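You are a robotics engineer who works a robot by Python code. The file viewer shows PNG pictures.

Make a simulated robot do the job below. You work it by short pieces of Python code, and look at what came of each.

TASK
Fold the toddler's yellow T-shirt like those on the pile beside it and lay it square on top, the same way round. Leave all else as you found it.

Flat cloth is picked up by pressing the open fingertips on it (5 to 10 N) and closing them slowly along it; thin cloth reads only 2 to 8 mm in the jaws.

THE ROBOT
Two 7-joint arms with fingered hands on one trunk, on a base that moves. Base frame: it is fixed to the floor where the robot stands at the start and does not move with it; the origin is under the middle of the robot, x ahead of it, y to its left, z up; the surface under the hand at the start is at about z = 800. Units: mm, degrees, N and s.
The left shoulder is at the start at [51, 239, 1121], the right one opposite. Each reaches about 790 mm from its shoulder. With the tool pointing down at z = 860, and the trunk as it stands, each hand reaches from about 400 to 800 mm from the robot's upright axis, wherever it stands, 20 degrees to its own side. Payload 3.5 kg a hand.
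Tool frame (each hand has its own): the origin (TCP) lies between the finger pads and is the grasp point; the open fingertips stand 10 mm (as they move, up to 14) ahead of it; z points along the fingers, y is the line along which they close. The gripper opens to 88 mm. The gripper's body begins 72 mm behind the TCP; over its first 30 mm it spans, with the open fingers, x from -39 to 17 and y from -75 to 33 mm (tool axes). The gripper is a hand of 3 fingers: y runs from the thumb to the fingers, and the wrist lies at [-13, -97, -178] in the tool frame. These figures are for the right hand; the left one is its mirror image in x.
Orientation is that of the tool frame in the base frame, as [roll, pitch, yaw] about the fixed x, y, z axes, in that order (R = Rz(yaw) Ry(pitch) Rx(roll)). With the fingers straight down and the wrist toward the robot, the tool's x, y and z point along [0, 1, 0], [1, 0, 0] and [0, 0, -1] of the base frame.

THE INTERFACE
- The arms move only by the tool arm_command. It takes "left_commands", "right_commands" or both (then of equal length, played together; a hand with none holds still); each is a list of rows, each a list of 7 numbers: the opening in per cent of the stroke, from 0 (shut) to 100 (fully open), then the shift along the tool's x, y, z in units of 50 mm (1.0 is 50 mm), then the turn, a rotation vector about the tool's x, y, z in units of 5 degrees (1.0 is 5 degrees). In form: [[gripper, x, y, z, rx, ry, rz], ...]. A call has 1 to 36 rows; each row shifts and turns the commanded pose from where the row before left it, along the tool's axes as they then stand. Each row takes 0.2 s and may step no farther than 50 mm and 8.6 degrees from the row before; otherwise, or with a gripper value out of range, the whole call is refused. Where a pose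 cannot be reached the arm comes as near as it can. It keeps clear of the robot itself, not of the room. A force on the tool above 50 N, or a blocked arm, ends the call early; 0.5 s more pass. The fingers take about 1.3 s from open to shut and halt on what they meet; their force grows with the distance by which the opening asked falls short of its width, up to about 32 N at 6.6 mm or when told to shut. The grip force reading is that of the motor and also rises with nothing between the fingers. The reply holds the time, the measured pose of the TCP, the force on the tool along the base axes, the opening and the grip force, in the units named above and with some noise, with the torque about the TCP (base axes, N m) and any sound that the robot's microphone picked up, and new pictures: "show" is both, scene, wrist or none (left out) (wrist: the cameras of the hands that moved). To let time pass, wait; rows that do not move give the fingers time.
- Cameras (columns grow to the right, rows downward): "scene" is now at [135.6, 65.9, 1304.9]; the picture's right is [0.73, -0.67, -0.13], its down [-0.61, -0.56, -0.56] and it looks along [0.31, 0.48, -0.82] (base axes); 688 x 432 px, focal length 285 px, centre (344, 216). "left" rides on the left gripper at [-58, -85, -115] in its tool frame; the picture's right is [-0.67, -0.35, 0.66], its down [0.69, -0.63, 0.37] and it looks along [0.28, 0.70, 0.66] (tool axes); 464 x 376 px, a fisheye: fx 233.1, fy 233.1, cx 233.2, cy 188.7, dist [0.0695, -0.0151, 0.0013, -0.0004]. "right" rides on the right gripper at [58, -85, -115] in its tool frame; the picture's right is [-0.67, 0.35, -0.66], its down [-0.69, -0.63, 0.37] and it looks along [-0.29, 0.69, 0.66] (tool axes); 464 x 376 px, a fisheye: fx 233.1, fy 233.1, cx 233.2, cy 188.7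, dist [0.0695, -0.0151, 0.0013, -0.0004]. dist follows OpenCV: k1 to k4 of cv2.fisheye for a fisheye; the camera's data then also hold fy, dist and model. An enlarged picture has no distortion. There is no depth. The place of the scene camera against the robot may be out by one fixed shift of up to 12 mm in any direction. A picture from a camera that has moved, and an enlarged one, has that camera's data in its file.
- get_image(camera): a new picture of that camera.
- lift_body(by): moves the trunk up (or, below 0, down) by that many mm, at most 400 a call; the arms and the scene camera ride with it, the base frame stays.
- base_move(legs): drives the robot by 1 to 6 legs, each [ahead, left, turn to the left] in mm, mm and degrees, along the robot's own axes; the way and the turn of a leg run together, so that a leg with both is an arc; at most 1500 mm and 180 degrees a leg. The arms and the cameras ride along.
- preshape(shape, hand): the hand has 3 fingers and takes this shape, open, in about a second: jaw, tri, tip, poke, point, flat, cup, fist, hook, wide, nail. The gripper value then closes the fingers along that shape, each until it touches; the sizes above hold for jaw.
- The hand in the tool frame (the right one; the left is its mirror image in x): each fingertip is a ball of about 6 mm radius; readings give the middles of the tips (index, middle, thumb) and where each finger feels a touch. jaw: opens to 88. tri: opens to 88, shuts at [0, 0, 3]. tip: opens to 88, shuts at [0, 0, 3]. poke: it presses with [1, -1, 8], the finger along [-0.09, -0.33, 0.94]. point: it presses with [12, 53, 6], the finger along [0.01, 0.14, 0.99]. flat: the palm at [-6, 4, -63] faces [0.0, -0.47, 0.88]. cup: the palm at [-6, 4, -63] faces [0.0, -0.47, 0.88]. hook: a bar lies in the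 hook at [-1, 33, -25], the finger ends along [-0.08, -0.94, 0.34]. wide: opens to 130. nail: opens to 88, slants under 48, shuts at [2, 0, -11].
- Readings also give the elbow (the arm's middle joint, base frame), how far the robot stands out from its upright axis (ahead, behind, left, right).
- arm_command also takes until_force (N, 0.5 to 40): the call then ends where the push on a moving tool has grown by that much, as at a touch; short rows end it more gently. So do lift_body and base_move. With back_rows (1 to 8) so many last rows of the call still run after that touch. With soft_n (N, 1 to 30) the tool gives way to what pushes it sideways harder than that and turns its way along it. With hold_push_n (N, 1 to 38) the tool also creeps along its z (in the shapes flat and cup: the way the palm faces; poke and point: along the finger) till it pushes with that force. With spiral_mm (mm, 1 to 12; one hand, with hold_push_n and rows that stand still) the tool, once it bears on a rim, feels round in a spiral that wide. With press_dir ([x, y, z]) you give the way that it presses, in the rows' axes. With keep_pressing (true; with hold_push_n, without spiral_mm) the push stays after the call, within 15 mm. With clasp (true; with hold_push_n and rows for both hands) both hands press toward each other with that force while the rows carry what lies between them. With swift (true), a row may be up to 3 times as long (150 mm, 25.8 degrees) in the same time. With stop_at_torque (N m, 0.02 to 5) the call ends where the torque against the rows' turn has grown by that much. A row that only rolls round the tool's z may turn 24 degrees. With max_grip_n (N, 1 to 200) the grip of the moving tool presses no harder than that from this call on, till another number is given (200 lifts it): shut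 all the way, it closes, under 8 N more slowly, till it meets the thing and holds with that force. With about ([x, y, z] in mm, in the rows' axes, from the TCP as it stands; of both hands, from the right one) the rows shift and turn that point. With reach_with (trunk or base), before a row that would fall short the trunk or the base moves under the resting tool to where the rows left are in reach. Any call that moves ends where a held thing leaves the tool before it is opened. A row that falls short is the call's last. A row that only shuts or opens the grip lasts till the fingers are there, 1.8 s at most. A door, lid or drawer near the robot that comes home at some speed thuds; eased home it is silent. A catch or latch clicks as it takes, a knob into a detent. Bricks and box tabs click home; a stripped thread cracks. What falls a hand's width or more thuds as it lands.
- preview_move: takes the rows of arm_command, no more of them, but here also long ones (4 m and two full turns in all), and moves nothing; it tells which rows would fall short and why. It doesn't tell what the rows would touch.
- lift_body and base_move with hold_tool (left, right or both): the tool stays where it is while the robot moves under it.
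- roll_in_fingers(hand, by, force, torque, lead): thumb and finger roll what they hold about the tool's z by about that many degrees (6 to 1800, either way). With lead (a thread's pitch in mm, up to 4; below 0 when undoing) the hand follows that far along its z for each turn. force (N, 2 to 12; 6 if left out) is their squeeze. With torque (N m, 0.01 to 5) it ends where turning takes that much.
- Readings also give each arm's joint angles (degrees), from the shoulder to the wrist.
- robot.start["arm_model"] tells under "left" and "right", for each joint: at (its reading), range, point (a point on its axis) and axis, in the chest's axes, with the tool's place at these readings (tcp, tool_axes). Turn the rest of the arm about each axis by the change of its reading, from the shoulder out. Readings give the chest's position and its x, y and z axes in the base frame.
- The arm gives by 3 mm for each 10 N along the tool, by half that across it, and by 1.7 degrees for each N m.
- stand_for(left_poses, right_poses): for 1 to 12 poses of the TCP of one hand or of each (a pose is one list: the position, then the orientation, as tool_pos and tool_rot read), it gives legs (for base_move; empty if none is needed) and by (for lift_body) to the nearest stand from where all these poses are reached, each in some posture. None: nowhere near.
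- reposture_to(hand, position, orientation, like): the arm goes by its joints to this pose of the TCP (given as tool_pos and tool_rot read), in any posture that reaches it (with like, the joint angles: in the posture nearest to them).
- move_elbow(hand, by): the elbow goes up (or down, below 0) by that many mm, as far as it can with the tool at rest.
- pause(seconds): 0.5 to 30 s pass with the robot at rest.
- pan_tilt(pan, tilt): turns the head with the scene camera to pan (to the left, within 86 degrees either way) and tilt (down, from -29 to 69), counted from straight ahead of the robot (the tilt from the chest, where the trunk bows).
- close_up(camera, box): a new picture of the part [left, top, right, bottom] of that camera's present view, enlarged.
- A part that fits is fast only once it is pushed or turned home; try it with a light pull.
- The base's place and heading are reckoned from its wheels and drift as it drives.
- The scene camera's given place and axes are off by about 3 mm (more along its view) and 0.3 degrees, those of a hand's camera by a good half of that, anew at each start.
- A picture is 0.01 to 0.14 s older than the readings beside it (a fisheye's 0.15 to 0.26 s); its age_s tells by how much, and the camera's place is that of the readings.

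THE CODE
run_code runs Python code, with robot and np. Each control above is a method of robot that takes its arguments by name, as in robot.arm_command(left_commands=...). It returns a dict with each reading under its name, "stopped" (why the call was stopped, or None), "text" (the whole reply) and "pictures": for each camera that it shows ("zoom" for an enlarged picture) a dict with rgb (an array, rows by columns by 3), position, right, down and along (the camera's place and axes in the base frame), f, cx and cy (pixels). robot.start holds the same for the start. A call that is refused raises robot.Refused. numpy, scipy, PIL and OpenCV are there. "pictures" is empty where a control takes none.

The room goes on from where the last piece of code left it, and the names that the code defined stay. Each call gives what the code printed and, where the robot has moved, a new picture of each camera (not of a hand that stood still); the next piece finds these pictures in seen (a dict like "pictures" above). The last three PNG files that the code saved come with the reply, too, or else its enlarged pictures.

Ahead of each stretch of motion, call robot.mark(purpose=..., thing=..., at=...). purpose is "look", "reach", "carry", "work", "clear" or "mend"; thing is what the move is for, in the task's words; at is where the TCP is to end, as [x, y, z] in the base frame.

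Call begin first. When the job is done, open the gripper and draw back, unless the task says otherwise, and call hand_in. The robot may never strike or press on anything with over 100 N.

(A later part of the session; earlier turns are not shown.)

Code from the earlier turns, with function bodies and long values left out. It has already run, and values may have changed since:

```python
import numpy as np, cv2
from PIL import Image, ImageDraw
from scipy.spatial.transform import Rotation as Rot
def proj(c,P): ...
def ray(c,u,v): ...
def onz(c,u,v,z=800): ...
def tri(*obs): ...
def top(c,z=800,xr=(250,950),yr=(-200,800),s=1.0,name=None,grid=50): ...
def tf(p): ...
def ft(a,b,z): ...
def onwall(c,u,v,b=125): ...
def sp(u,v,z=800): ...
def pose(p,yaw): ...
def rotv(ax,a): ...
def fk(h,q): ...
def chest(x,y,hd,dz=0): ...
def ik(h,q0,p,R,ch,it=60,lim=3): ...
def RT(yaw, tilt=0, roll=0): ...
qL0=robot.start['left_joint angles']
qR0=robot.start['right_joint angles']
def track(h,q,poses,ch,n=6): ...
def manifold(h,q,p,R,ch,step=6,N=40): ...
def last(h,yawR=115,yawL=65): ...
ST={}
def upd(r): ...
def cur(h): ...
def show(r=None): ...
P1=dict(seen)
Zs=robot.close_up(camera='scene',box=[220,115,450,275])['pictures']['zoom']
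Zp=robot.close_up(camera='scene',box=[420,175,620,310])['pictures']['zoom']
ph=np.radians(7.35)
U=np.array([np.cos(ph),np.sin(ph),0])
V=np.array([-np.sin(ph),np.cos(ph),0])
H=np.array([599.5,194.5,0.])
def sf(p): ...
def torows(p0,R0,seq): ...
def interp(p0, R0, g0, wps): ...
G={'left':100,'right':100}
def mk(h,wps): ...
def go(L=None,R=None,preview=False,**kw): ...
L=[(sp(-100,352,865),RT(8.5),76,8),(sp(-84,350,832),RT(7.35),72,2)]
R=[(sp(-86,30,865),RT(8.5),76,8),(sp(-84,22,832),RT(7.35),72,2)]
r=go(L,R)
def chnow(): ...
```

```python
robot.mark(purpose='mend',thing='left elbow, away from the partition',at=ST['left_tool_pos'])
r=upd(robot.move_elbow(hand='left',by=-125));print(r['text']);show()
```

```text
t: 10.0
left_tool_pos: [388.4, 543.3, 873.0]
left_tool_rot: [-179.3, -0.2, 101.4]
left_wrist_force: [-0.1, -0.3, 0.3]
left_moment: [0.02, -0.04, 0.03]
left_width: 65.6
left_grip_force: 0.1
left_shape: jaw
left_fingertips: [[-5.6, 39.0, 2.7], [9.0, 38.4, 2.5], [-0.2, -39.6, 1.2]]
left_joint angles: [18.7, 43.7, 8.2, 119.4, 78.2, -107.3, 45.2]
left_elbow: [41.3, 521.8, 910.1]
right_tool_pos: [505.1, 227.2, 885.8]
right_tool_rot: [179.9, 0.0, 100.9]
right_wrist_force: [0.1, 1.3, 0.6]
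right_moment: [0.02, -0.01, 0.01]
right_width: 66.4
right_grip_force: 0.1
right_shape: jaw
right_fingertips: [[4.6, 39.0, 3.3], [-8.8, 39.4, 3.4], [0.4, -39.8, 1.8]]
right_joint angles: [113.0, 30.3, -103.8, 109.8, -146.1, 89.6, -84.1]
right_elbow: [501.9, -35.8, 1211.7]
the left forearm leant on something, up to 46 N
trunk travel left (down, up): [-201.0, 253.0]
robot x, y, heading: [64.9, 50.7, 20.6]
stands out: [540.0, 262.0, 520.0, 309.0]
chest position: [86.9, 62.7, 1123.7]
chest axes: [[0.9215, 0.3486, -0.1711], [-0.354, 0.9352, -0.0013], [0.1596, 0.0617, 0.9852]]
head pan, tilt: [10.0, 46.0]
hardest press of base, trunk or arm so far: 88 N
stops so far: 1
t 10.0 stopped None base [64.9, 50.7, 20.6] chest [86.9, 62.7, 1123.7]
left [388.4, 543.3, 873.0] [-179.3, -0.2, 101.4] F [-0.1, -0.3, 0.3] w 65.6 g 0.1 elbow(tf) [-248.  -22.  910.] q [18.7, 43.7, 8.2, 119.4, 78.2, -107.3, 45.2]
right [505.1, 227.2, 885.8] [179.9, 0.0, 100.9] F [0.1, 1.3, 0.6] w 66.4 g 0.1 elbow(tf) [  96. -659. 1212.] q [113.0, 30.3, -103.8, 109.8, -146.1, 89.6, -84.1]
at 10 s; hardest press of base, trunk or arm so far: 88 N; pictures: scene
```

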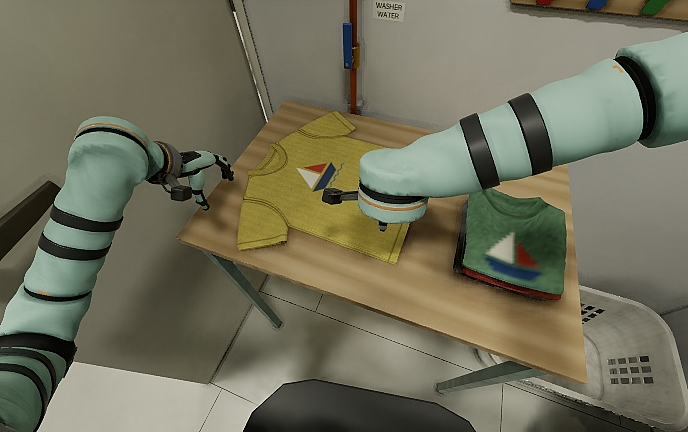

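```python
S2=seen['scene']
a=top(P1['scene'],z=0,xr=(-200,800),yr=(300,900),s=0.8,grid=100);b=top(S2,z=0,xr=(-200,800),yr=(300,900),s=0.8,grid=100)
Image.fromarray(np.hstack([a,b])).save('a.png')
print(tf(onz(P1['scene'],207,382,0)),tf(onz(S2,207,383,0)))
zz=robot.close_up(camera='scene',box=[0,150,200,280])['pictures']['zoom'];Image.fromarray(zz['rgb']).save('b.png')
lw=robot.get_image(camera='left')['pictures']['left']
Image.fromarray(np.hstack([P1['left']['rgb'],lw['rgb']])).save('c.png')
for b_ in (125,100,75): print(b_,[tf(onwall(S2,u,v,b_)).round() for u,v in [(48,180),(60,188),(0,222),(0,255)]])
```

```text
[-2.64058295e+02  1.42611628e+02  2.27373675e-13] [-266.15843133  142.37738991    0.        ]
125 [array([-27., 125., 970.]), array([-26., 125., 949.]), array([-111.,  125.,  968.]), array([-149.,  125.,  932.])]
100 [array([-33., 100., 985.]), array([-31., 100., 964.]), array([-113.,  100.,  983.]), array([-150.,  100.,  948.])]
75 [array([ -38.,   75., 1000.]), array([-37.,  75., 980.]), array([-115.,   75.,  997.]), array([-150.,   75.,  965.])]
at 10 s; hardest press of base, trunk or arm so far: 88 N; pictures: a.png, b.png, c.png
```

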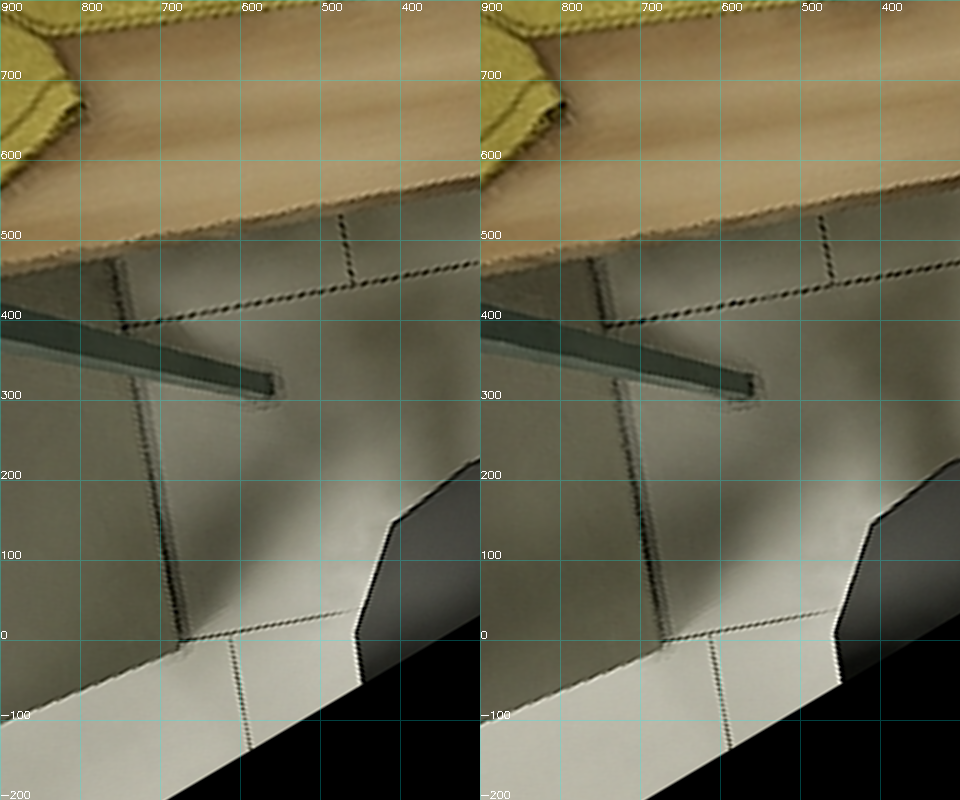

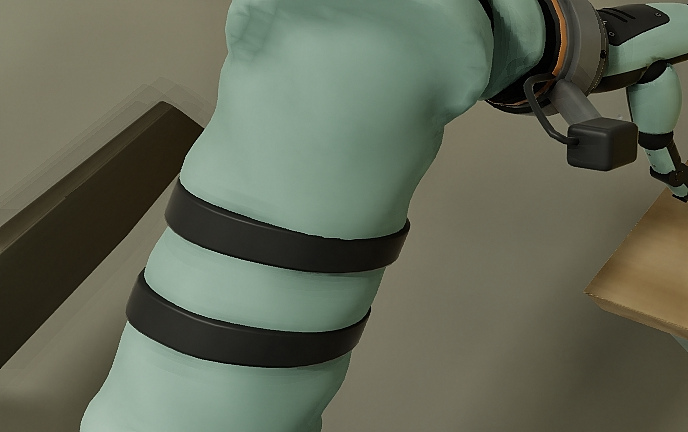

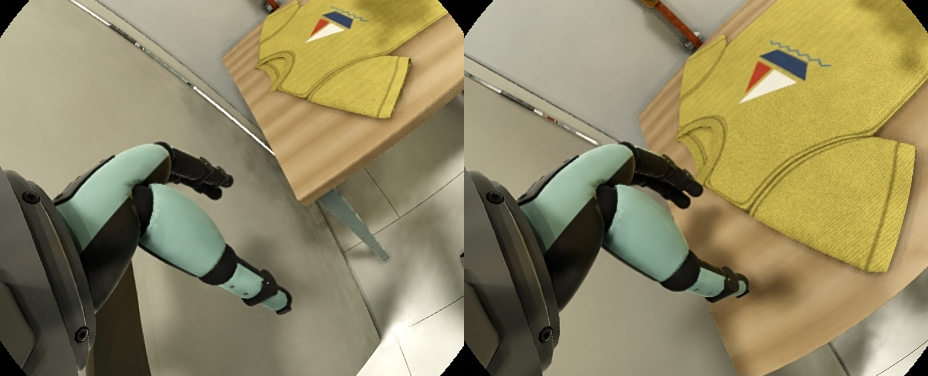

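```python
ch1=(np.array([87.2,64.6,1121.8]),np.array([[0.9218,0.3465,-0.1736],[-0.3523,0.9359,-0.0023],[0.1617,0.0633,0.9848]]).T)
for q,e,pts in track('left',qL0,[(np.array([300,570,900.]),RT(16)),(np.array([403,538,874.]),RT(11))],ch1,n=10): print(q.round(),tf(pts[3]).round())
for q,e,pts in track('right',qR0,[(np.array([503,223,887.]),RT(11))],ch1,n=10): print(q.round(),tf(pts[3]).round())
v=350
ps=[(sp(-84,v,805),RT(8)),(sp(-40,v,900),RT(8)),(sp(70,v,980),RT(8)),(sp(-30,v,900),RT(8)),(sp(-110,v,815),RT(8,10)),(sp(44,v,805),RT(8)),(sp(-135,v,960),RT(8)),(sp(30,v,815),RT(8,-10))]
for q,e,pts in track('left',ST['left_joint angles'],ps,chnow()): print(q.round(),round(e,1),tf(pts[3]).round(),tf(pts[4]).round(),tf(pts[5]).round())
```

```text
[-13.  78.  19. 128.  83. -71.  49.] [-360.   52. 1064.]
[ 23.  72. -14. 118.  77. -77.  53.] [-250.   48. 1023.]
[ 113.   31. -103.  111. -146.   90.  -84.] [  98. -663. 1207.]
[ 27.  33.  -1. 100.  62. -92.  30.] 0.0 [-191.  -70.  887.] [-97. -62. 903.] [ 80. -79. 983.]
[  42.   36.   -1.   96.   72. -106.   39.] 0.0 [-124.  -61.  934.] [-35. -56. 968.] [ 124.  -82. 1078.]
[  69.   33.   -6.   63.   67. -101.   30.] 0.0 [ -24. -101. 1032.] [  67.  -86. 1058.] [ 233.  -89. 1158.]
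[  44.   36.   -2.   93.   71. -105.   38.] 0.0 [-116.  -64.  938.] [-26. -59. 970.] [ 134.  -83. 1078.]
[ 17.  32.   4. 110.  58. -82.  24.] 0.0 [-243.  -74.  869.] [-150.  -64.  888.] [ 25. -76. 973.]
[ 51.  27.  -6.  64.  54. -79.  17.] 0.0 [ -76. -110.  940.] [ 19. -93. 937.] [208. -88. 983.]
[  34.   45.    8.  118.   93. -125.   57.] 0.0 [-173.  -22.  941.] [-96. -26. 997.] [  29.  -76. 1138.]
[ 56.  27.  -5.  59.  59. -93.  22.] 0.0 [ -56. -115.  960.] [ 38. -97. 958.] [ 226.  -89. 1007.]
at 10 s; hardest press of base, trunk or arm so far: 88 N; pictures: none, as the robot has not moved
```

```python
def elbowcheck(h,wps):
    out=track(h,ST[h+'_joint angles'],[(p,R) for p,R,g in interp(*cur(h),0,wps)],chnow(),n=2)
    E=np.array([tf(o[2][3]) for o in out]);F=np.array([tf(o[2][4]) for o in out])
    print(h,'max elbow b',E[:,1].max().round(),'forearm b',F[:,1].max().round(),'min z',E[:,2].min().round(),F[:,2].min().round(),'err',round(max(o[1] for o in out),1),'end q',out[-1][0].round(),E[-1].round())
G={'left':76,'right':76}
L=[(sp(-88,350,845),RT(7.8),76,4),(sp(-84,350,828),RT(7.35),76,2)]
R=[(sp(-84,24,845),RT(7.8),76,4),(sp(-84,22,828),RT(7.35),76,2)]
elbowcheck('left',L)
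robot.mark(purpose='reach',thing='yellow T-shirt, near fold line at shoulder and hem',at=sp(-84,350,810).round().tolist())
r=go(L,R,show='wrist')
def tipsw(h):
    p,R=cur(h);return [p+R@np.array(t) for t in ST[h+'_fingertips']]
def topm(c,h,name=None,z=803,half=110,s=2.5):
    p,_=cur(h);xr=(p[0]-half,p[0]+half);yr=(p[1]-half,p[1]+half)
    im=top(c,z=z,xr=xr,yr=yr,s=s,grid=20)
    for t in tipsw(h): cv2.circle(im,(int((yr[1]-t[1])*s),int((xr[1]-t[0])*s)),int(6*s),(255,0,0),1)
    return im
Image.fromarray(np.hstack([topm(r['pictures'][h],h) for h in ('left','right')])).save('a.png')
```

```text
left max elbow b -33.0 forearm b -30.0 min z 896.0 917.0 err 0.3 end q [ 29.  35.  -1. 102.  66. -96.  32.] [-185.  -62.  896.]
t 12.4 stopped None base [65.0, 50.7, 20.6] chest [88.1, 64.7, 1123.5]
left [471.8, 527.6, 829.8] [180.0, 0.0, 97.2] F [-0.3, -0.8, 0.0] w 65.6 g 0.2 elbow(tf) [-186.  -58.  897.] q [29.2, 35.6, -1.1, 103.3, 66.4, -96.9, 33.8]
right [513.0, 203.7, 828.4] [179.9, 0.3, 97.4] F [0.5, 0.2, -0.5] w 66.4 g 0.1 elbow(tf) [ 105. -661. 1176.] q [107.1, 29.2, -108.7, 109.2, -152.4, 88.9, -77.4]
at 12 s; hardest press of base, trunk or arm so far: 88 N; pictures: scene, right, left, a.png
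```

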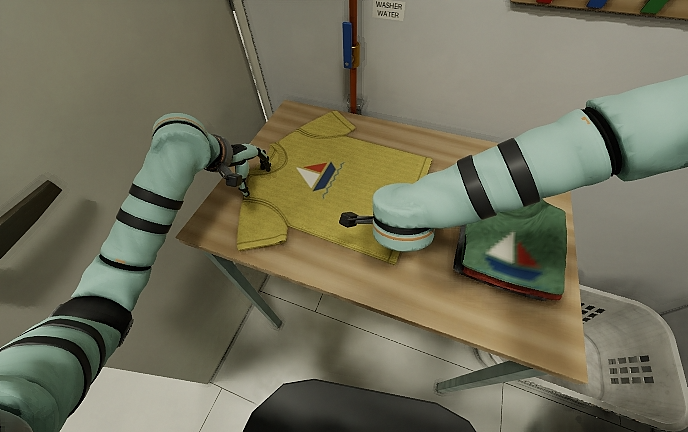

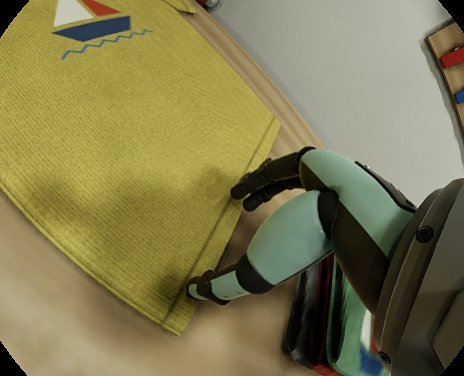

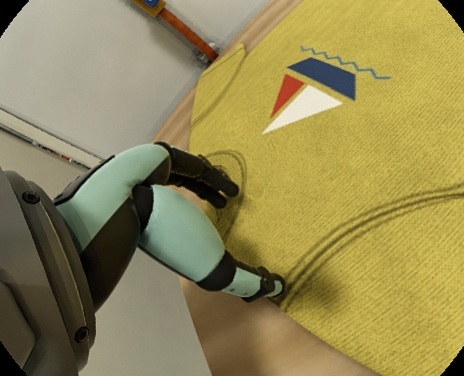

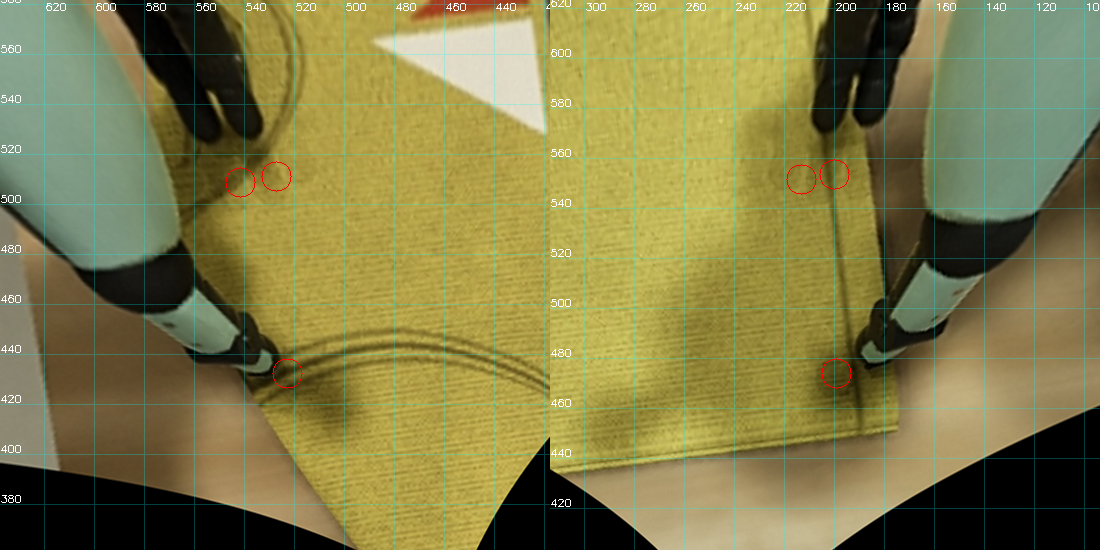

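```python
robot.mark(purpose='reach',thing='yellow T-shirt, pinch at the near fold line',at=sp(-84,350,810).round().tolist())
def rawrows(gs,dz=None):
    return [[float(g),0,0,(dz[i] if dz is not None and i<len(dz) else 0)/50,0,0,0] for i,g in enumerate(gs)]
r=upd(robot.arm_command(left_commands=rawrows([76]*8,[6,4,3]),right_commands=rawrows([76]*8,[6,4,2]),hold_push_n=7))
print(r['text']);show()
```

```text
t: 14.1
left_tool_pos: [472.9, 527.5, 810.7]
left_tool_rot: [179.5, 0.0, 97.0]
left_wrist_force: [-0.1, -0.3, 7.6]
left_mean force: [0.48, 0.2, 6.92]
left_moment: [0.06, -0.13, 0.01]
left_width: 65.7
left_grip_force: 0.1
left_shape: jaw
left_fingertips: [[-5.6, 39.0, 2.7], [9.0, 40.0, 2.9], [-0.2, -39.6, 1.2]]
left_joint angles: [27.8, 34.4, -1.9, 101.4, 63.2, -92.5, 30.8]
left_elbow: [104.7, 494.6, 890.4]
right_tool_pos: [513.1, 203.9, 811.2]
right_tool_rot: [179.6, 0.3, 97.5]
right_wrist_force: [-0.5, 0.2, 8.2]
right_mean force: [-0.12, 0.2, 6.58]
right_moment: [0.01, -0.23, -0.01]
right_width: 66.5
right_grip_force: 0.1
right_shape: jaw
right_fingertips: [[4.6, 39.0, 3.3], [-8.8, 39.4, 3.4], [0.4, -39.8, 1.8]]
right_joint angles: [105.1, 27.5, -110.0, 107.1, -154.4, 88.1, -76.1]
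right_elbow: [509.6, -33.1, 1158.8]
left joints allow a turn about the tool's z of: [260.0, -150.0]
right joints allow a turn about the tool's z of: [290.0, -230.0]
trunk travel left (down, up): [-201.0, 253.0]
robot x, y, heading: [64.9, 50.7, 20.6]
stands out: [613.0, 262.0, 467.0, 310.0]
chest position: [86.1, 62.2, 1123.4]
chest axes: [[0.9216, 0.3487, -0.1706], [-0.354, 0.9352, -0.0006], [0.1593, 0.061, 0.9853]]
head pan, tilt: [10.0, 46.0]
hardest press of base, trunk or arm so far: 88 N
stops so far: 1
t 14.1 stopped None base [64.9, 50.7, 20.6] chest [86.1, 62.2, 1123.4]
left [472.9, 527.5, 810.7] [179.5, 0.0, 97.0] F [-0.1, -0.3, 7.6] w 65.7 g 0.1 elbow(tf) [-191.  -61.  890.] q [27.8, 34.4, -1.9, 101.4, 63.2, -92.5, 30.8]
right [513.1, 203.9, 811.2] [179.6, 0.3, 97.5] F [-0.5, 0.2, 8.2] w 66.5 g 0.1 elbow(tf) [ 104. -658. 1159.] q [105.1, 27.5, -110.0, 107.1, -154.4, 88.1, -76.1]
at 14 s; hardest press of base, trunk or arm so far: 88 N; pictures: scene, right, left
```

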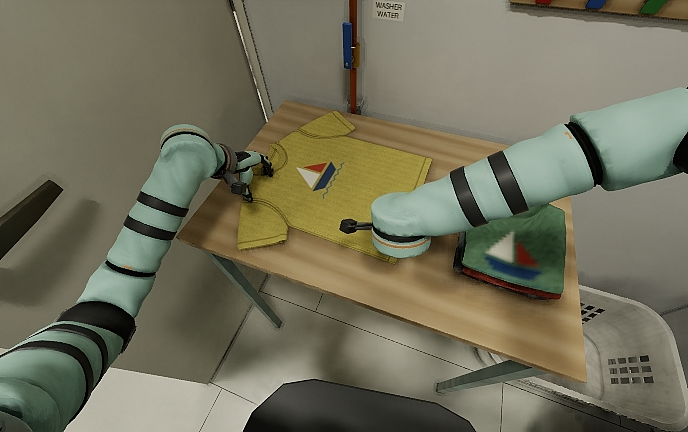

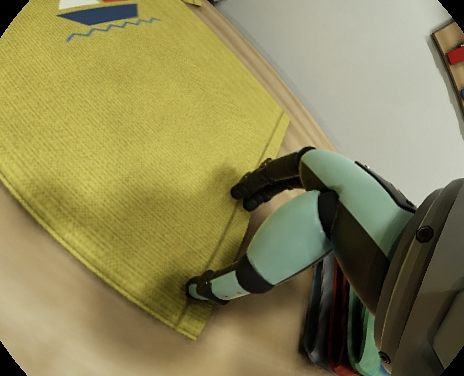

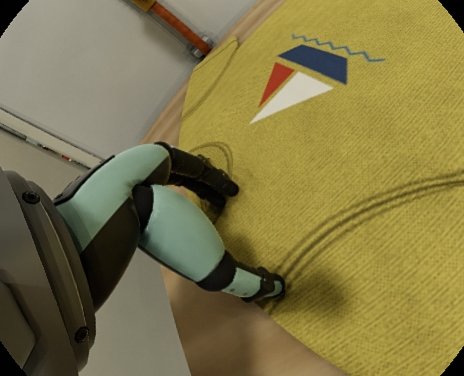

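```python
gs=[76]+list(np.linspace(71,0,14))+[0,0,0]
rows=rawrows(gs);rows[0][4]=-0.2
r=upd(robot.arm_command(left_commands=rows,right_commands=rows,hold_push_n=7))
G={'left':0,'right':0}
print(r['text'])
robot.close_up(camera='left',box=[150,150,330,330]);robot.close_up(camera='right',box=[130,150,310,330])
```

```text
t: 22.4
left_tool_pos: [472.5, 528.0, 810.4]
left_tool_rot: [178.7, -0.3, 97.3]
left_wrist_force: [-0.6, 2.2, 8.3]
left_mean force: [0.49, 0.23, 6.94]
left_moment: [-0.03, -0.06, 0.02]
left_width: 7.0
left_grip_force: 31.9
left_shape: jaw
left_fingertips: [[-4.6, 9.9, 3.6], [9.0, 7.5, 2.5], [-3.0, -4.1, -0.4]]
left_joint angles: [27.2, 34.5, -1.8, 101.9, 62.5, -91.4, 30.3]
left_elbow: [103.2, 493.8, 888.0]
right_tool_pos: [512.6, 203.4, 811.1]
right_tool_rot: [179.0, 0.0, 97.3]
right_wrist_force: [-0.9, 0.0, 6.3]
right_mean force: [0.15, 0.28, 6.63]
right_moment: [0.04, -0.05, 0.0]
right_width: 5.1
right_grip_force: 32.0
right_shape: jaw
right_fingertips: [[4.8, 9.3, 2.4], [-6.8, 6.9, 2.4], [2.3, -2.9, 0.0]]
right_joint angles: [105.3, 27.4, -110.5, 107.6, -155.3, 88.4, -75.1]
right_elbow: [507.9, -32.0, 1162.4]
left joints allow a turn about the tool's z of: [260.0, -150.0]
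right joints allow a turn about the tool's z of: [290.0, -230.0]
trunk travel left (down, up): [-201.0, 253.0]
robot x, y, heading: [64.9, 50.7, 20.6]
stands out: [594.0, 262.0, 468.0, 309.0]
chest position: [86.1, 62.4, 1123.4]
chest axes: [[0.9216, 0.3487, -0.1706], [-0.354, 0.9352, -0.0008], [0.1593, 0.0611, 0.9853]]
head pan, tilt: [10.0, 46.0]
hardest press of base, trunk or arm so far: 88 N
stops so far: 1
at 22 s; hardest press of base, trunk or arm so far: 88 N; pictures: scene, right, left, 033_zoom.png, 034_zoom.png
```

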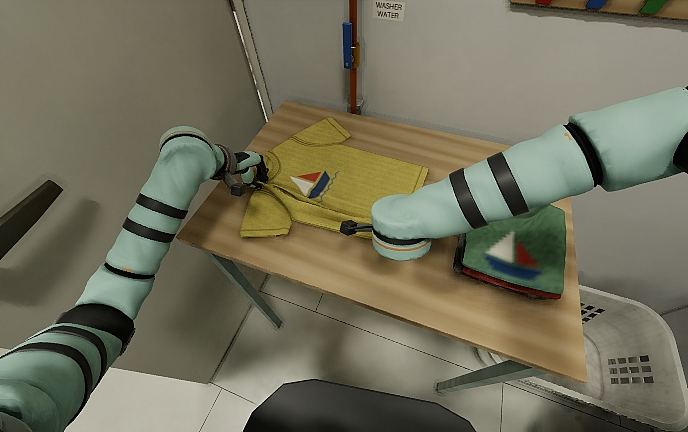

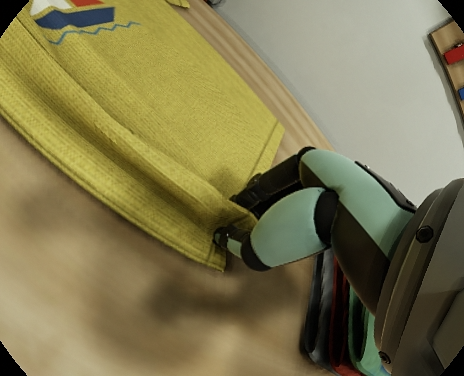

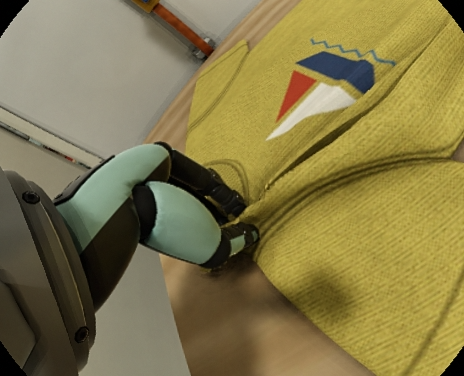

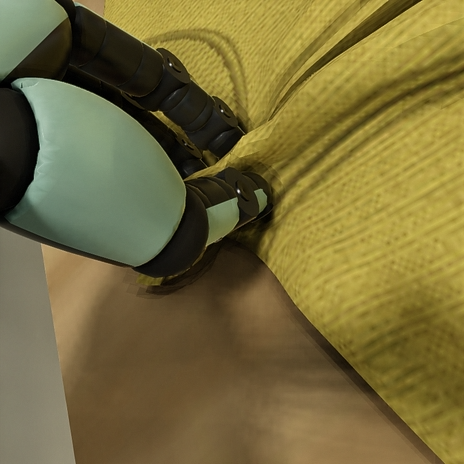

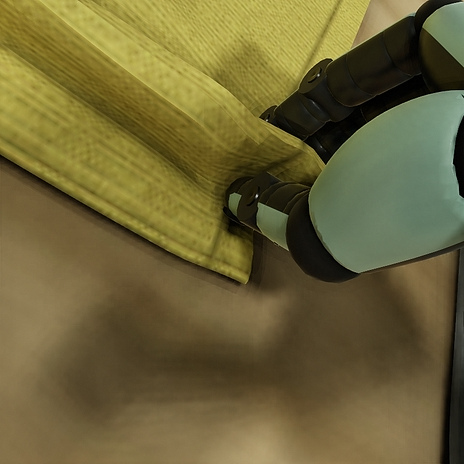

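```python
def both(path,vl,vr,yaw=7.35):
    L=[(sp(u,vl+s,z),RT(yaw,t),g,n) for u,z,s,t,g,n in path]
    R=[(sp(u,vr-s,z),RT(yaw,t),g,n) for u,z,s,t,g,n in path]
    return L,R
print(sf(cur('left')[0]),sf(cur('right')[0]))
L,R=both([(-80,830,0,1,0,3),(-45,890,2,0,0,5),(25,960,3,0,0,7)],347.5,20.5)
elbowcheck('left',L);elbowcheck('right',R)
robot.mark(purpose='work',thing='fold the near side of the yellow T-shirt under',at=sp(25,350,960).round().tolist())
r=go(L,R)
```

```text
[-83.29175842 347.00681979 810.4       ] [-85.04738001  19.94400045 811.1       ]
left max elbow b -56.0 forearm b -52.0 min z 892.0 910.0 err 0.1 end q [  59.   36.   -5.   78.   73. -106.   36.] [-60. -75. 994.]
right max elbow b -658.0 forearm b -580.0 min z 1164.0 1109.0 err 0.1 end q [ 116.   39. -102.   93. -133.   81. -104.] [  91. -702. 1236.]
t 26.0 stopped None base [64.9, 50.7, 20.6] chest [88.3, 64.0, 1122.6]
left [580.8, 544.7, 956.2] [-180.0, 0.2, 97.1] F [-0.3, 0.3, -0.9] w 6.0 g 32.6 elbow(tf) [-63. -71. 991.] q [58.7, 36.9, -5.7, 80.0, 73.9, -106.0, 36.9]
right [623.9, 215.0, 957.7] [-180.0, 0.1, 97.4] F [0.6, 1.1, 0.1] w 5.0 g 32.1 elbow(tf) [  89. -696. 1251.] q [118.8, 39.1, -105.8, 94.6, -129.7, 78.1, -101.2]
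at 26 s; hardest press of base, trunk or arm so far: 88 N; pictures: scene, right, left
```

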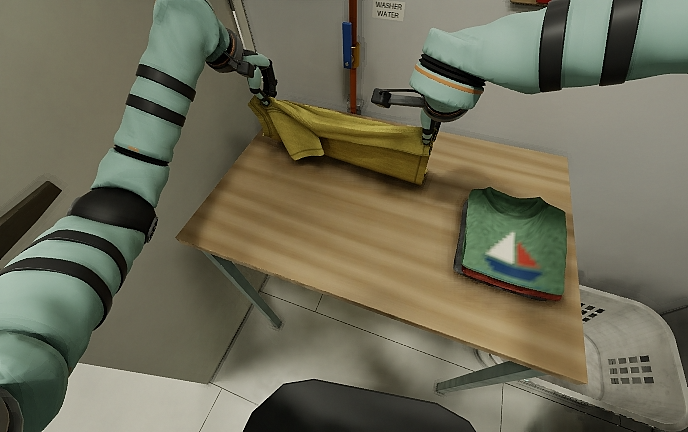

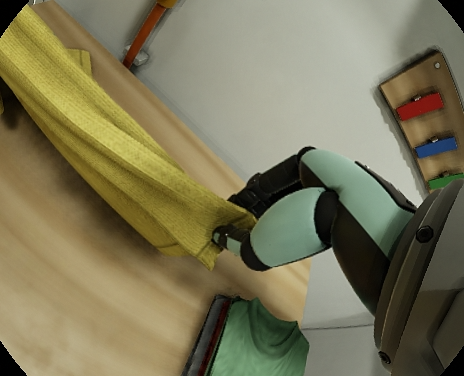

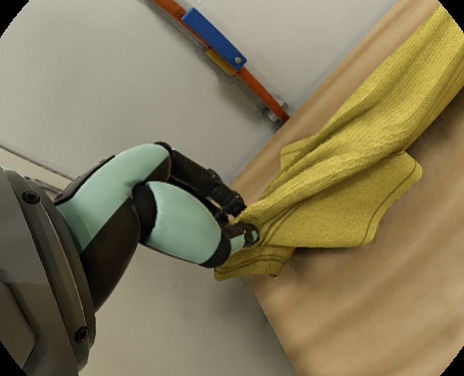

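```python
P2=dict(seen)
Za=robot.close_up(camera='scene',box=[235,75,455,213])['pictures']['zoom']
Zb=robot.close_up(camera='left',box=[200,110,440,305])['pictures']['zoom']
Zc=robot.close_up(camera='right',box=[90,150,270,296])['pictures']['zoom']
for n,o in dict(sleevetop=[(P2['scene'],293,160),(P2['left'],372,242)],sleevebot=[(P2['scene'],325,153),(P2['left'],422,171)],hem=[(P2['scene'],427,155),(P2['right'],211,270)]).items():
    p,e=tri(*o);print(n,sf(p).round(),np.round(e,1))
print(sf(onz(P2['scene'],422,184,805)))
```

```text
sleevetop [  0. 295. 834.] [0.6 0.6]
sleevebot [ 10. 218. 869.] [4.9 4.9]
hem [  5.   6. 946.] [0.9 0.9]
[ 65.36790458   1.14959919 805.        ]
at 27 s; hardest press of base, trunk or arm so far: 88 N; pictures: 038_zoom.png, 039_zoom.png, 040_zoom.png
```

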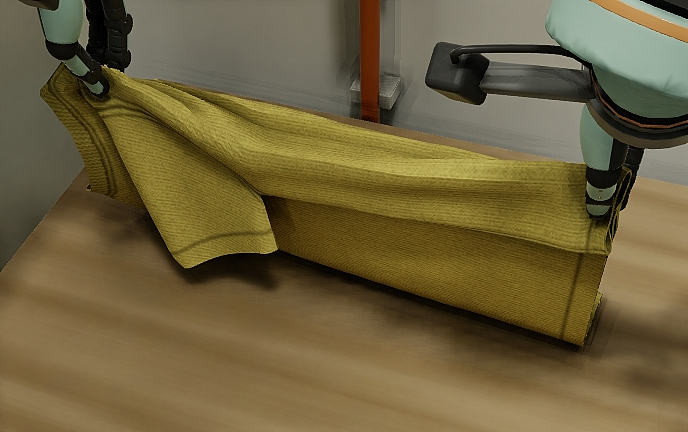

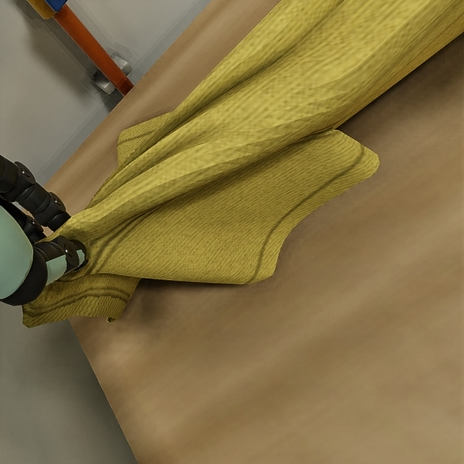

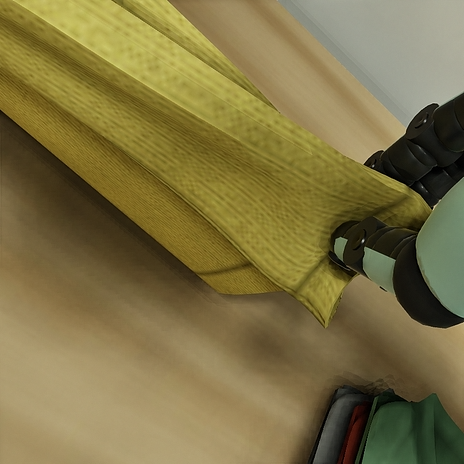

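```python
p,e=tri((Za,258,192),(Zb,330,130));print('armpit',sf(p).round(),e)
path=[(60,950,3,22,0,6),(45,926,3,30,0,3),(-10,885,3,36,0,5),(-55,845,3,38,0,5),(-85,828,3,38,0,4),(-112,820,3,38,0,4)]
L,R=both(path,347.5,20.5)
for h,W in (('left',L),('right',R)):
    for q,e,pts in track(h,ST[h+'_joint angles'],[(w[0],w[1]) for w in W],chnow()): print(h,q.round(),round(e,1),tf(pts[3]).round(),tf(pts[4]).round(),tf(pts[5]).round())
go(L,R,preview=True)
```

```text
armpit [ 16. 232. 908.] [2.1824444607264675, 2.1824444607265368]
left [ 49.  33.  -2.  85.  56. -74.  22.] 0.0 [-91. -77. 947.] [  0. -68. 976.] [ 164.  -83. 1079.]
left [ 40.  32.  -0.  92.  51. -61.  17.] 0.2 [-128.  -79.  912.] [-36. -69. 936.] [ 133.  -81. 1032.]
left [ 25.  30.   2. 102.  47. -49.  11.] 0.0 [-202.  -81.  873.] [-108.  -70.  890.] [ 68. -77. 972.]
left [ 14.  30.   2. 106.  47. -39.   5.] 0.2 [-259.  -85.  858.] [-164.  -71.  864.] [ 20. -74. 926.]
left [  8.  31.   3. 109.  47. -35.   2.] 0.1 [-292.  -85.  857.] [-197.  -70.  857.] [-10. -72. 909.]
left [  3.  31.   3. 112.  48. -33.   1.] 0.0 [-321.  -84.  859.] [-226.  -69.  856.] [-37. -70. 901.]
right [ 120.   33. -115.   98. -157.   83.  -82.] 0.0 [  89. -671. 1243.] [ 124. -594. 1197.] [ 140. -441. 1079.]
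right [ 126.   23. -130.  101. -161.   85.  -63.] 0.0 [  73. -615. 1255.] [ 102. -552. 1189.] [ 109. -439. 1032.]
right [ 129.    6. -139.  106. -161.   94.  -46.] 0.0 [  40. -537. 1240.] [  57. -492. 1157.] [  44. -434.  972.]
right [ 126.   -4. -140.  107. -161.  103.  -41.] 0.2 [  22. -499. 1204.] [  28. -463. 1115.] [  -4. -431.  926.]
right [ 125.   -9. -139.  107. -160.  107.  -40.] 0.0 [  10. -483. 1187.] [   9. -451. 1097.] [ -34. -429.  908.]
right [ 125.  -12. -138.  109. -159.  110.  -39.] 0.0 [  -2. -471. 1178.] [  -9. -441. 1087.] [ -61. -427.  900.]
right hand would fall short: row 15, 16, 17, 18, 19, 20, 21, 22, 23, 24, 25, 26, 27 (row 15: the arm would meet the robot's body; short by 10.0 mm and 0.0 degrees; another posture of the arm reaches the last pose; with reach_with the robot looks for a place from which the rows are in reach)
left fingertips at the last pose, as now bent (base frame): [[453.0, 524.0, 824.0], [448.0, 540.0, 824.0], [439.0, 525.0, 818.0]]
right fingertips at the last pose, as now bent (base frame): [[493.0, 204.0, 822.0], [493.0, 191.0, 822.0], [483.0, 199.0, 817.0]]
at 27 s; hardest press of base, trunk or arm so far: 88 N; pictures: scene
```

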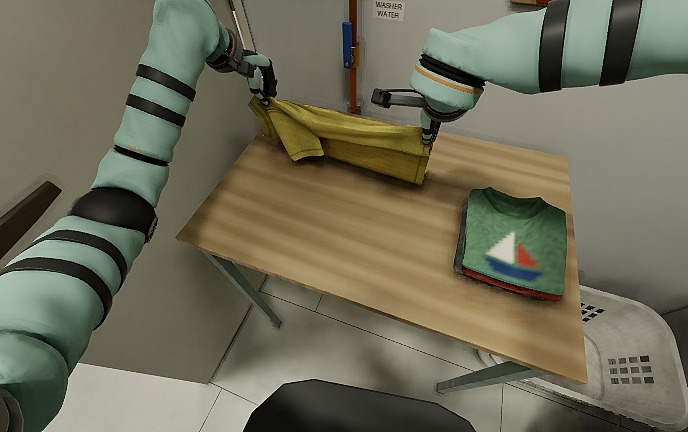

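```python
def RTT(yaw,tilt,tw=0,roll=0): return RT(yaw,tilt,roll)@rotv([0,0,1],np.radians(-tw))
for tw in (-25,0,25):
  for roll in (-15,0,15):
    for dz in (0,):
        W=[(sp(u,20.5-s,z),RTT(7.35,t,tw*min(1,t/30),roll*min(1,t/30))) for u,z,s,t,g,n in path]
        ch=chnow();o=track('right',ST['right_joint angles'],W,(ch[0]+[0,0,dz],ch[1]))
        q,e,pts=o[-1];print(tw,roll,dz,q.round(),round(e,1),tf(pts[3]).round(),tf(pts[5]).round())
for dz in (-100,80):
  for tw in (0,25):
    W=[(sp(u,20.5-s,z),RTT(7.35,t,tw*min(1,t/30))) for u,z,s,t,g,n in path]
    ch=chnow();o=track('right',ST['right_joint angles'],W,(ch[0]+[0,0,dz],ch[1]))
    q,e,pts=o[-1];print(tw,dz,q.round(),round(e,1),tf(pts[3]).round(),tf(pts[5]).round())
```

```text
-25 -15 0 [ 117.  -11. -130.   94. -156.  128.  -56.] 0.0 [  14. -482. 1146.] [ -53. -365.  892.]
-25 0 0 [ 116.   -6. -128.  101. -160.  125.  -39.] 0.0 [  31. -499. 1152.] [ -55. -385.  903.]
-25 15 0 [ 117.   -4. -130.  106. -160.  118.  -18.] 0.0 [  35. -504. 1162.] [ -56. -408.  908.]
0 -15 0 [ 122.  -11. -134.  105. -159.  115.  -61.] 0.0 [   7. -478. 1171.] [ -59. -406.  901.]
0 0 0 [ 125.  -12. -138.  109. -159.  110.  -39.] 0.0 [  -2. -471. 1178.] [ -61. -427.  900.]
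0 15 0 [ 127.  -16. -142.  111. -159.  107.  -16.] 0.0 [ -16. -459. 1178.] [ -62. -448.  894.]
25 -15 0 [ 133.  -14. -141.  113. -159.   94.  -59.] 0.0 [ -23. -460. 1205.] [ -50. -443.  920.]
25 0 0 [ 135.  -19. -144.  115. -161.   95.  -38.] 7.6 [ -43. -446. 1200.] [ -55. -459.  913.]
25 15 0 [ 135.  -20. -144.  115. -161.   98.  -25.] 25.4 [ -47. -442. 1197.] [ -61. -461.  910.]
0 -100 [ 137.    2. -127.  121. -159.  113.  -48.] 0.0 [   4. -509. 1168.] [ -61. -427.  900.]
25 -100 [ 155.  -10. -139.  128. -158.   84.  -33.] 0.1 [ -82. -462. 1195.] [ -52. -468.  909.]
0 80 [ 110.  -17. -144.   95. -161.  110.  -41.] 8.2 [ 1.000e+00 -4.730e+02  1.184e+03] [ -60. -419.  908.]
25 80 [ 118.  -18. -144.  101. -161.   98.  -52.] 34.6 [  -8. -463. 1216.] [ -57. -430.  935.]
at 27 s; hardest press of base, trunk or arm so far: 88 N; pictures: none, as the robot has not moved
```

```python
def chmoved(ahead,left=0,turn=0,dz=0):
    cp,cR=chnow();x,y,hd=ST['robot x, y, heading'];b=np.array([x,y,0]);Rz=rotv([0,0,1],np.radians(turn))
    d=rotv([0,0,1],np.radians(hd+turn/2))@np.array([ahead,left,0])
    return b+d+Rz@(cp-b)+[0,0,dz],Rz@cR
L,R=both(path,347.5,20.5)
for mv in [(-80,0,0),(-100,15,0),(-110,15,0,-60),(-90,15,-6)]:
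    print(mv)
    for h,W in (('left',L),('right',R)):
        q=ST[h+'_joint angles']
        for s in np.linspace(0,1,6)[1:]:
            q,e,pts=ik(h,q,*cur(h),chmoved(*(np.array(mv)*s)))
        print('  ',h,q.round(),round(e,1),tf(pts[3]).round())
        for q,e,pts in track(h,q,[(w[0],w[1]) for w in W],chmoved(*mv))[::5]: print('  ',h,q.round(),round(e,1),tf(pts[3]).round(),tf(pts[4]).round(),tf(pts[5]).round())
```

```text
(-80, 0, 0)
   left [ 76.  32.  -9.  44.  64. -87.  16.] 0.1 [ -85. -127. 1061.]
   left [ 65.  32.  -7.  56.  57. -60.   8.] 0.0 [-112. -113. 1006.] [ -19.  -93. 1014.] [ 164.  -83. 1079.]
   left [ 17.  33.  -1.  96.  50. -31.  -1.] 0.0 [-322.  -86.  869.] [-227.  -70.  863.] [-37. -70. 901.]
   right [ 114.   31. -104.   69. -122.   73. -117.] 0.0 [  19. -676. 1213.]
   right [ 114.   29. -113.   76. -150.   71.  -91.] 0.0 [  19. -667. 1208.] [  75. -597. 1175.] [ 140. -441. 1079.]
   right [ 121.   -6. -142.   97. -160.   99.  -43.] 0.0 [ -52. -511. 1175.] [ -40. -471. 1089.] [ -61. -427.  900.]
(-100, 15, 0)
   left [ 84.  29. -11.  28.  62. -79.   9.] 0.1 [ -89. -141. 1096.]
   left [ 70.  30.  -9.  46.  56. -55.   4.] 0.0 [-116. -118. 1027.] [ -23.  -96. 1028.] [ 164.  -83. 1079.]
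   left [ 21.  32.  -4.  93.  46. -30.   2.] 0.0 [-322.  -79.  870.] [-227.  -65.  864.] [-37. -70. 901.]
   right [ 112.   31. -104.   63. -120.   71. -122.] 0.0 [-1.000e+00 -6.650e+02  1.205e+03]
   right [ 112.   29. -112.   71. -149.   67.  -93.] 0.0 [-1.000e+00 -6.600e+02  1.199e+03] [  62. -594. 1169.] [ 140. -441. 1079.]
   right [ 120.   -4. -144.   96. -161.   95.  -42.] 1.4 [ -65. -510. 1176.] [ -48. -470. 1090.] [ -60. -426.  901.]
(-110, 15, 0, -60)
   left [ 95.  29. -12.  16.  62. -78.   6.] 5.3 [ -91. -171. 1117.]
   left [ 78.  31. -10.  41.  59. -59.   5.] 0.0 [-112. -123. 1009.] [ -19.  -99. 1016.] [ 164.  -83. 1079.]
   left [ 25.  35.  -2.  98.  47. -40.  11.] 0.0 [-314.  -66.  826.] [-219.  -56.  835.] [-37. -70. 901.]
   right [ 117.   31. -102.   58. -115.   75. -131.] 0.1 [ -19. -659. 1169.]
   right [ 117.   31. -110.   69. -142.   67. -102.] 0.0 [ -18. -663. 1168.] [  49. -597. 1149.] [ 140. -441. 1079.]
   right [ 128.    4. -140.  102. -161.   94.  -46.] 0.0 [ -73. -530. 1168.] [ -54. -485. 1086.] [ -61. -427.  900.]
(-90, 15, -6)
   left [ 70.  37.  -6.  53.  66. -92.  22.] 0.0 [ -81. -108. 1041.]
   left [ 59.  36.  -4.  63.  55. -63.  13.] 0.0 [-109.  -97.  991.] [ -15.  -81. 1004.] [ 164.  -83. 1079.]
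   left [ 11.  33.   4. 100.  44. -31.   5.] 0.0 [-322.  -73.  866.] [-227.  -61.  861.] [-37. -70. 901.]
   right [ 113.   22. -102.   57. -119.   70. -126.] 0.0 [ -14. -657. 1196.]
   right [ 113.   22. -111.   65. -147.   65.  -96.] 0.0 [ -14. -656. 1191.] [  52. -592. 1164.] [ 140. -441. 1079.]
   right [ 122.   -9. -143.   93. -161.   93.  -43.] 0.0 [ -76. -517. 1173.] [ -56. -476. 1089.] [ -61. -427.  900.]
at 27 s; hardest press of base, trunk or arm so far: 88 N; pictures: none, as the robot has not moved
```

```python
p,e=tri((Za,607,257),(Zc,328,327));print('hem corner',sf(p).round(),e, 'thumb',sf(tipsw('right')[2]).round())
Zd=robot.close_up(camera='scene',box=[385,115,465,195])
res=[]
for ah in (0,-50,-90):
  for dz in (0,-80,-140):
    for tw in (0,-20):
      for tl in (38,):
        mv=(ah,0,0,dz);h='right';q=ST[h+'_joint angles']
        for s in np.linspace(0,1,4)[1:]: q,e,pts=ik(h,q,*cur(h),chmoved(*(np.array(mv)*s)),lim=1)
        W=[(sp(u,20.5-s,z),RTT(7.35,t*tl/38,tw*min(1,t/30))) for u,z,s,t,g,n in path]
        o=track(h,q,W,chmoved(*mv),n=3)
        print(mv,tw,tl,o[-1][0].round(),round(max(x[1] for x in o),1),tf(o[-1][2][3]).round())
```

```text
hem corner [  8.   1. 939.] [1.1025528860200138, 1.1025528860201053] thumb [ 24.  20. 958.]
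(0, 0, 0, 0) 0 38 [ 125.  -12. -138.  109. -159.  110.  -39.] 0.2 [  -2. -471. 1178.]
(0, 0, 0, 0) -20 38 [ 117.   -7. -130.  102. -160.  123.  -40.] 0.2 [  26. -494. 1157.]
(0, 0, 0, -80) 0 38 [ 135.   -1. -129.  119. -159.  113.  -45.] 0.3 [   2. -499. 1172.]
(0, 0, 0, -80) -20 38 [ 127.    2. -122.  113. -160.  127.  -46.] 0.2 [  31. -517. 1145.]
(0, 0, 0, -140) 0 38 [ 141.    9. -123.  125. -159.  115.  -54.] 0.2 [   5. -534. 1159.]
(0, 0, 0, -140) -20 38 [ 136.    8. -118.  118. -154.  125.  -50.] 0.2 [  19. -535. 1139.]
(-50, 0, 0, 0) 0 38 [ 123.   -8. -141.  102. -160.  103.  -41.] 0.2 [ -33. -495. 1178.]
(-50, 0, 0, 0) -20 38 [ 116.   -3. -132.   95. -161.  116.  -43.] 0.2 [  -9. -518. 1156.]
(-50, 0, 0, -80) 0 38 [ 133.    2. -133.  112. -160.  105.  -48.] 0.2 [ -30. -523. 1170.]
(-50, 0, 0, -80) -20 38 [ 125.    6. -124.  106. -160.  120.  -49.] 0.2 [  -5. -541. 1142.]
(-50, 0, 0, -140) 0 38 [ 138.   12. -127.  118. -160.  107.  -56.] 0.2 [ -29. -558. 1154.]
(-50, 0, 0, -140) -20 38 [ 133.   11. -121.  111. -156.  118.  -53.] 0.2 [ -16. -558. 1133.]
(-90, 0, 0, 0) 0 38 [ 121.   -5. -142.   96. -161.   97.  -44.] 0.2 [ -58. -516. 1174.]
(-90, 0, 0, 0) -20 38 [ 114.   -1. -133.   89. -161.  110.  -46.] 0.2 [ -39. -537. 1150.]
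(-90, 0, 0, -80) 0 38 [ 131.    5. -135.  106. -161.   99.  -50.] 0.2 [ -56. -543. 1163.]
(-90, 0, 0, -80) -20 38 [ 123.    7. -126.   99. -160.  114.  -52.] 0.2 [ -36. -558. 1136.]
(-90, 0, 0, -140) 0 38 [ 136.   13. -129.  111. -161.  101.  -58.] 0.2 [ -56. -576. 1146.]
(-90, 0, 0, -140) -20 38 [ 131.   12. -123.  104. -156.  112.  -55.] 0.2 [ -47. -573. 1126.]
at 27 s; hardest press of base, trunk or arm so far: 88 N; pictures: 043_zoom.png
```

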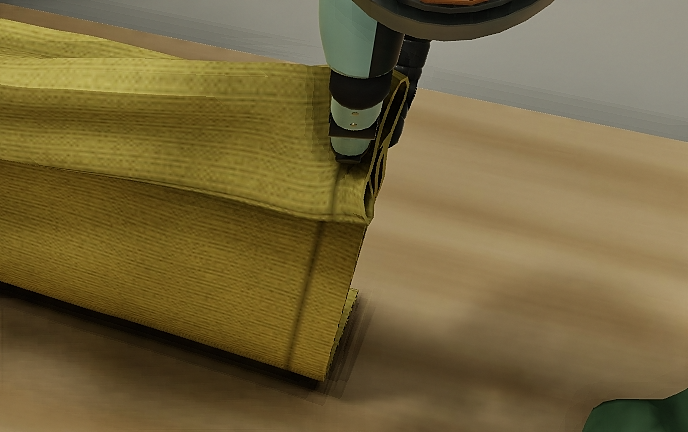

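```python
import re
def prev(h,W):
    t=robot.preview_move(**{h+'_commands':mk(h,W)})['text'].split('\n')[0];return t
for tw,ro,tl in [(-20,0,38),(-35,0,38),(-35,0,45),(0,0,28),(-20,15,38),(-20,-15,38),(-45,0,38)]:
    W=[(sp(u,20.5-s,z),RTT(7.35,t*tl/38,tw*min(1,t/30),ro*min(1,t/30)),0,n) for u,z,s,t,g,n in path]
    t=prev('right',W);m=re.search(r'\(row (\d+): ([^;]*);',t)
    seq=interp(*cur('right'),0,W);o=track('right',ST['right_joint angles'],[(p,R) for p,R,g in seq],chnow(),n=1)
    k=int(m.group(1))-1 if m else len(seq)-1
    print(tw,ro,tl,m.groups() if m else t,sf(seq[k][0]).round(),o[k][0].round(),tf(o[k][2][3]).round())
```

```text
-20 0 38 ('23', "the arm would meet the robot's body") [-85.  18. 828.] [ 118.   -3. -131.  101. -161.  119.  -41.] [  37. -507. 1166.]
-35 0 38 every row is in reach [-112.   18.  820.] [ 113.   -4. -125.   98. -159.  129.  -37.] [  38. -507. 1144.]
-35 0 45 ('22', "the arm would meet the robot's body") [-77.  18. 832.] [ 114.   -6. -130.   94. -161.  129.  -36.] [  34. -503. 1146.]
0 0 28 ('25', "the arm would meet the robot's body") [-98.  18. 824.] [ 123.    0. -133.  111. -161.  102.  -44.] [  38. -516. 1201.]
-20 15 38 ('23', "the arm would meet the robot's body") [-85.  18. 828.] [ 119.   -3. -133.  106. -161.  113.  -19.] [  37. -509. 1175.]
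-20 -15 38 ('20', "the arm would meet the robot's body") [-62.  18. 841.] [ 118.   -4. -131.   95. -159.  121.  -61.] [  35. -505. 1167.]
-45 0 38 every row is in reach [-112.   18.  820.] [ 112.   -4. -123.   95. -155.  129.  -32.] [  41. -510. 1141.]
at 27 s; hardest press of base, trunk or arm so far: 88 N; pictures: scene
```

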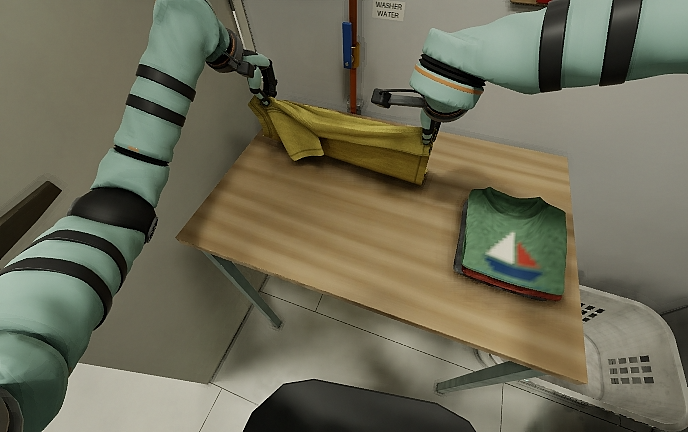

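```python
robot.mark(purpose='work',thing='fold the near side of the yellow T-shirt under',at=sp(-112,350,820).round().tolist())
r=upd(robot.base_move(legs=[[-75,5,0]],hold_tool='both'));show()
def lay1(tw):
    L=[(sp(u,347.5+s,z),RT(7.35,t),g,n) for u,z,s,t,g,n in path]
    R=[(sp(u,20.5-s,z),RTT(7.35,t,tw*min(1,t/36)),g,n) for u,z,s,t,g,n in path]
    return L,R
for tw in (0,-10,-20): print(tw,prev('right',lay1(tw)[1]))
print(prev('left',lay1(0)[0]));elbowcheck('left',lay1(0)[0])
```

```text
t 30.0 stopped None base [-7.1, 32.3, 20.8] chest [15.1, 40.7, 1123.5]
left [579.7, 543.3, 956.2] [179.9, 0.1, 97.0] F [0.1, -1.3, -0.6] w 5.6 g 32.4 elbow(tf) [ -89. -117. 1053.] q [74.3, 32.3, -9.1, 49.0, 65.3, -89.7, 19.7]
right [622.5, 214.7, 957.6] [179.9, 0.0, 97.3] F [-0.7, -0.7, -0.1] w 5.0 g 31.8 elbow(tf) [  20. -681. 1222.] q [114.4, 33.2, -104.5, 72.9, -123.3, 72.6, -115.0]
0 right hand would fall short: row 21, 22, 23, 24, 25, 26, 27 (row 21: the arm would meet the robot's body; short by 8.0 mm and 0.0 degrees; another posture of the arm reaches the last pose; with reach_with the robot looks for a place from which the rows are in reach)
-10 right hand would fall short: row 27 (row 27: the arm would meet the robot's body; short by 4.0 mm and 0.0 degrees; another posture of the arm reaches the last pose; with reach_with the robot looks for a place from which the rows are in reach)
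-20 every row is in reach
every row is in reach
left max elbow b -82.0 forearm b -67.0 min z 868.0 863.0 err 0.2 end q [ 16.  33.  -1.  97.  48. -31.   1.] [-322.  -82.  868.]
at 31 s; hardest press of base, trunk or arm so far: 88 N; pictures: scene
```

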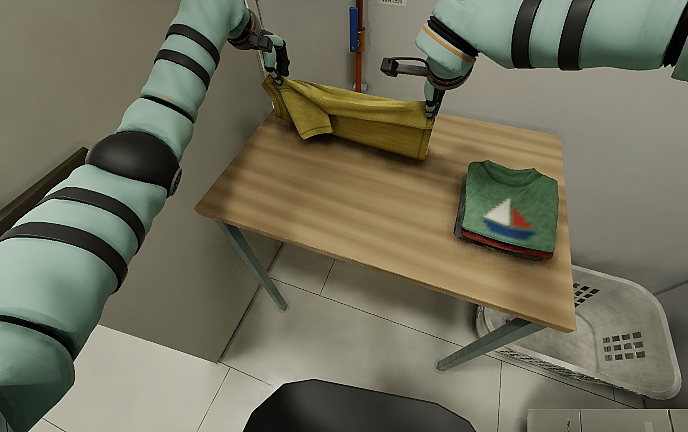

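```python
L,R=lay1(-18)
r=go(L[:3],R[:3])
robot.close_up(camera='scene',box=[235,75,455,213]);
```

```text
t 34.0 stopped None base [-7.1, 32.3, 20.8] chest [14.1, 41.4, 1123.8]
left [544.2, 541.8, 887.1] [144.0, -0.1, 97.2] F [0.1, -0.9, 0.4] w 4.7 g 32.2 elbow(tf) [-214.  -87.  907.] q [37.8, 31.6, -3.3, 83.4, 48.1, -41.8, 6.5]
right [584.7, 210.6, 884.0] [145.6, -10.5, 82.5] F [-0.7, 1.0, 0.2] w 4.9 g 31.6 elbow(tf) [  -3. -585. 1198.] q [117.2, 12.3, -129.8, 86.2, -159.9, 96.5, -54.2]
at 34 s; hardest press of base, trunk or arm so far: 88 N; pictures: scene, right, left, 059_zoom.png
```

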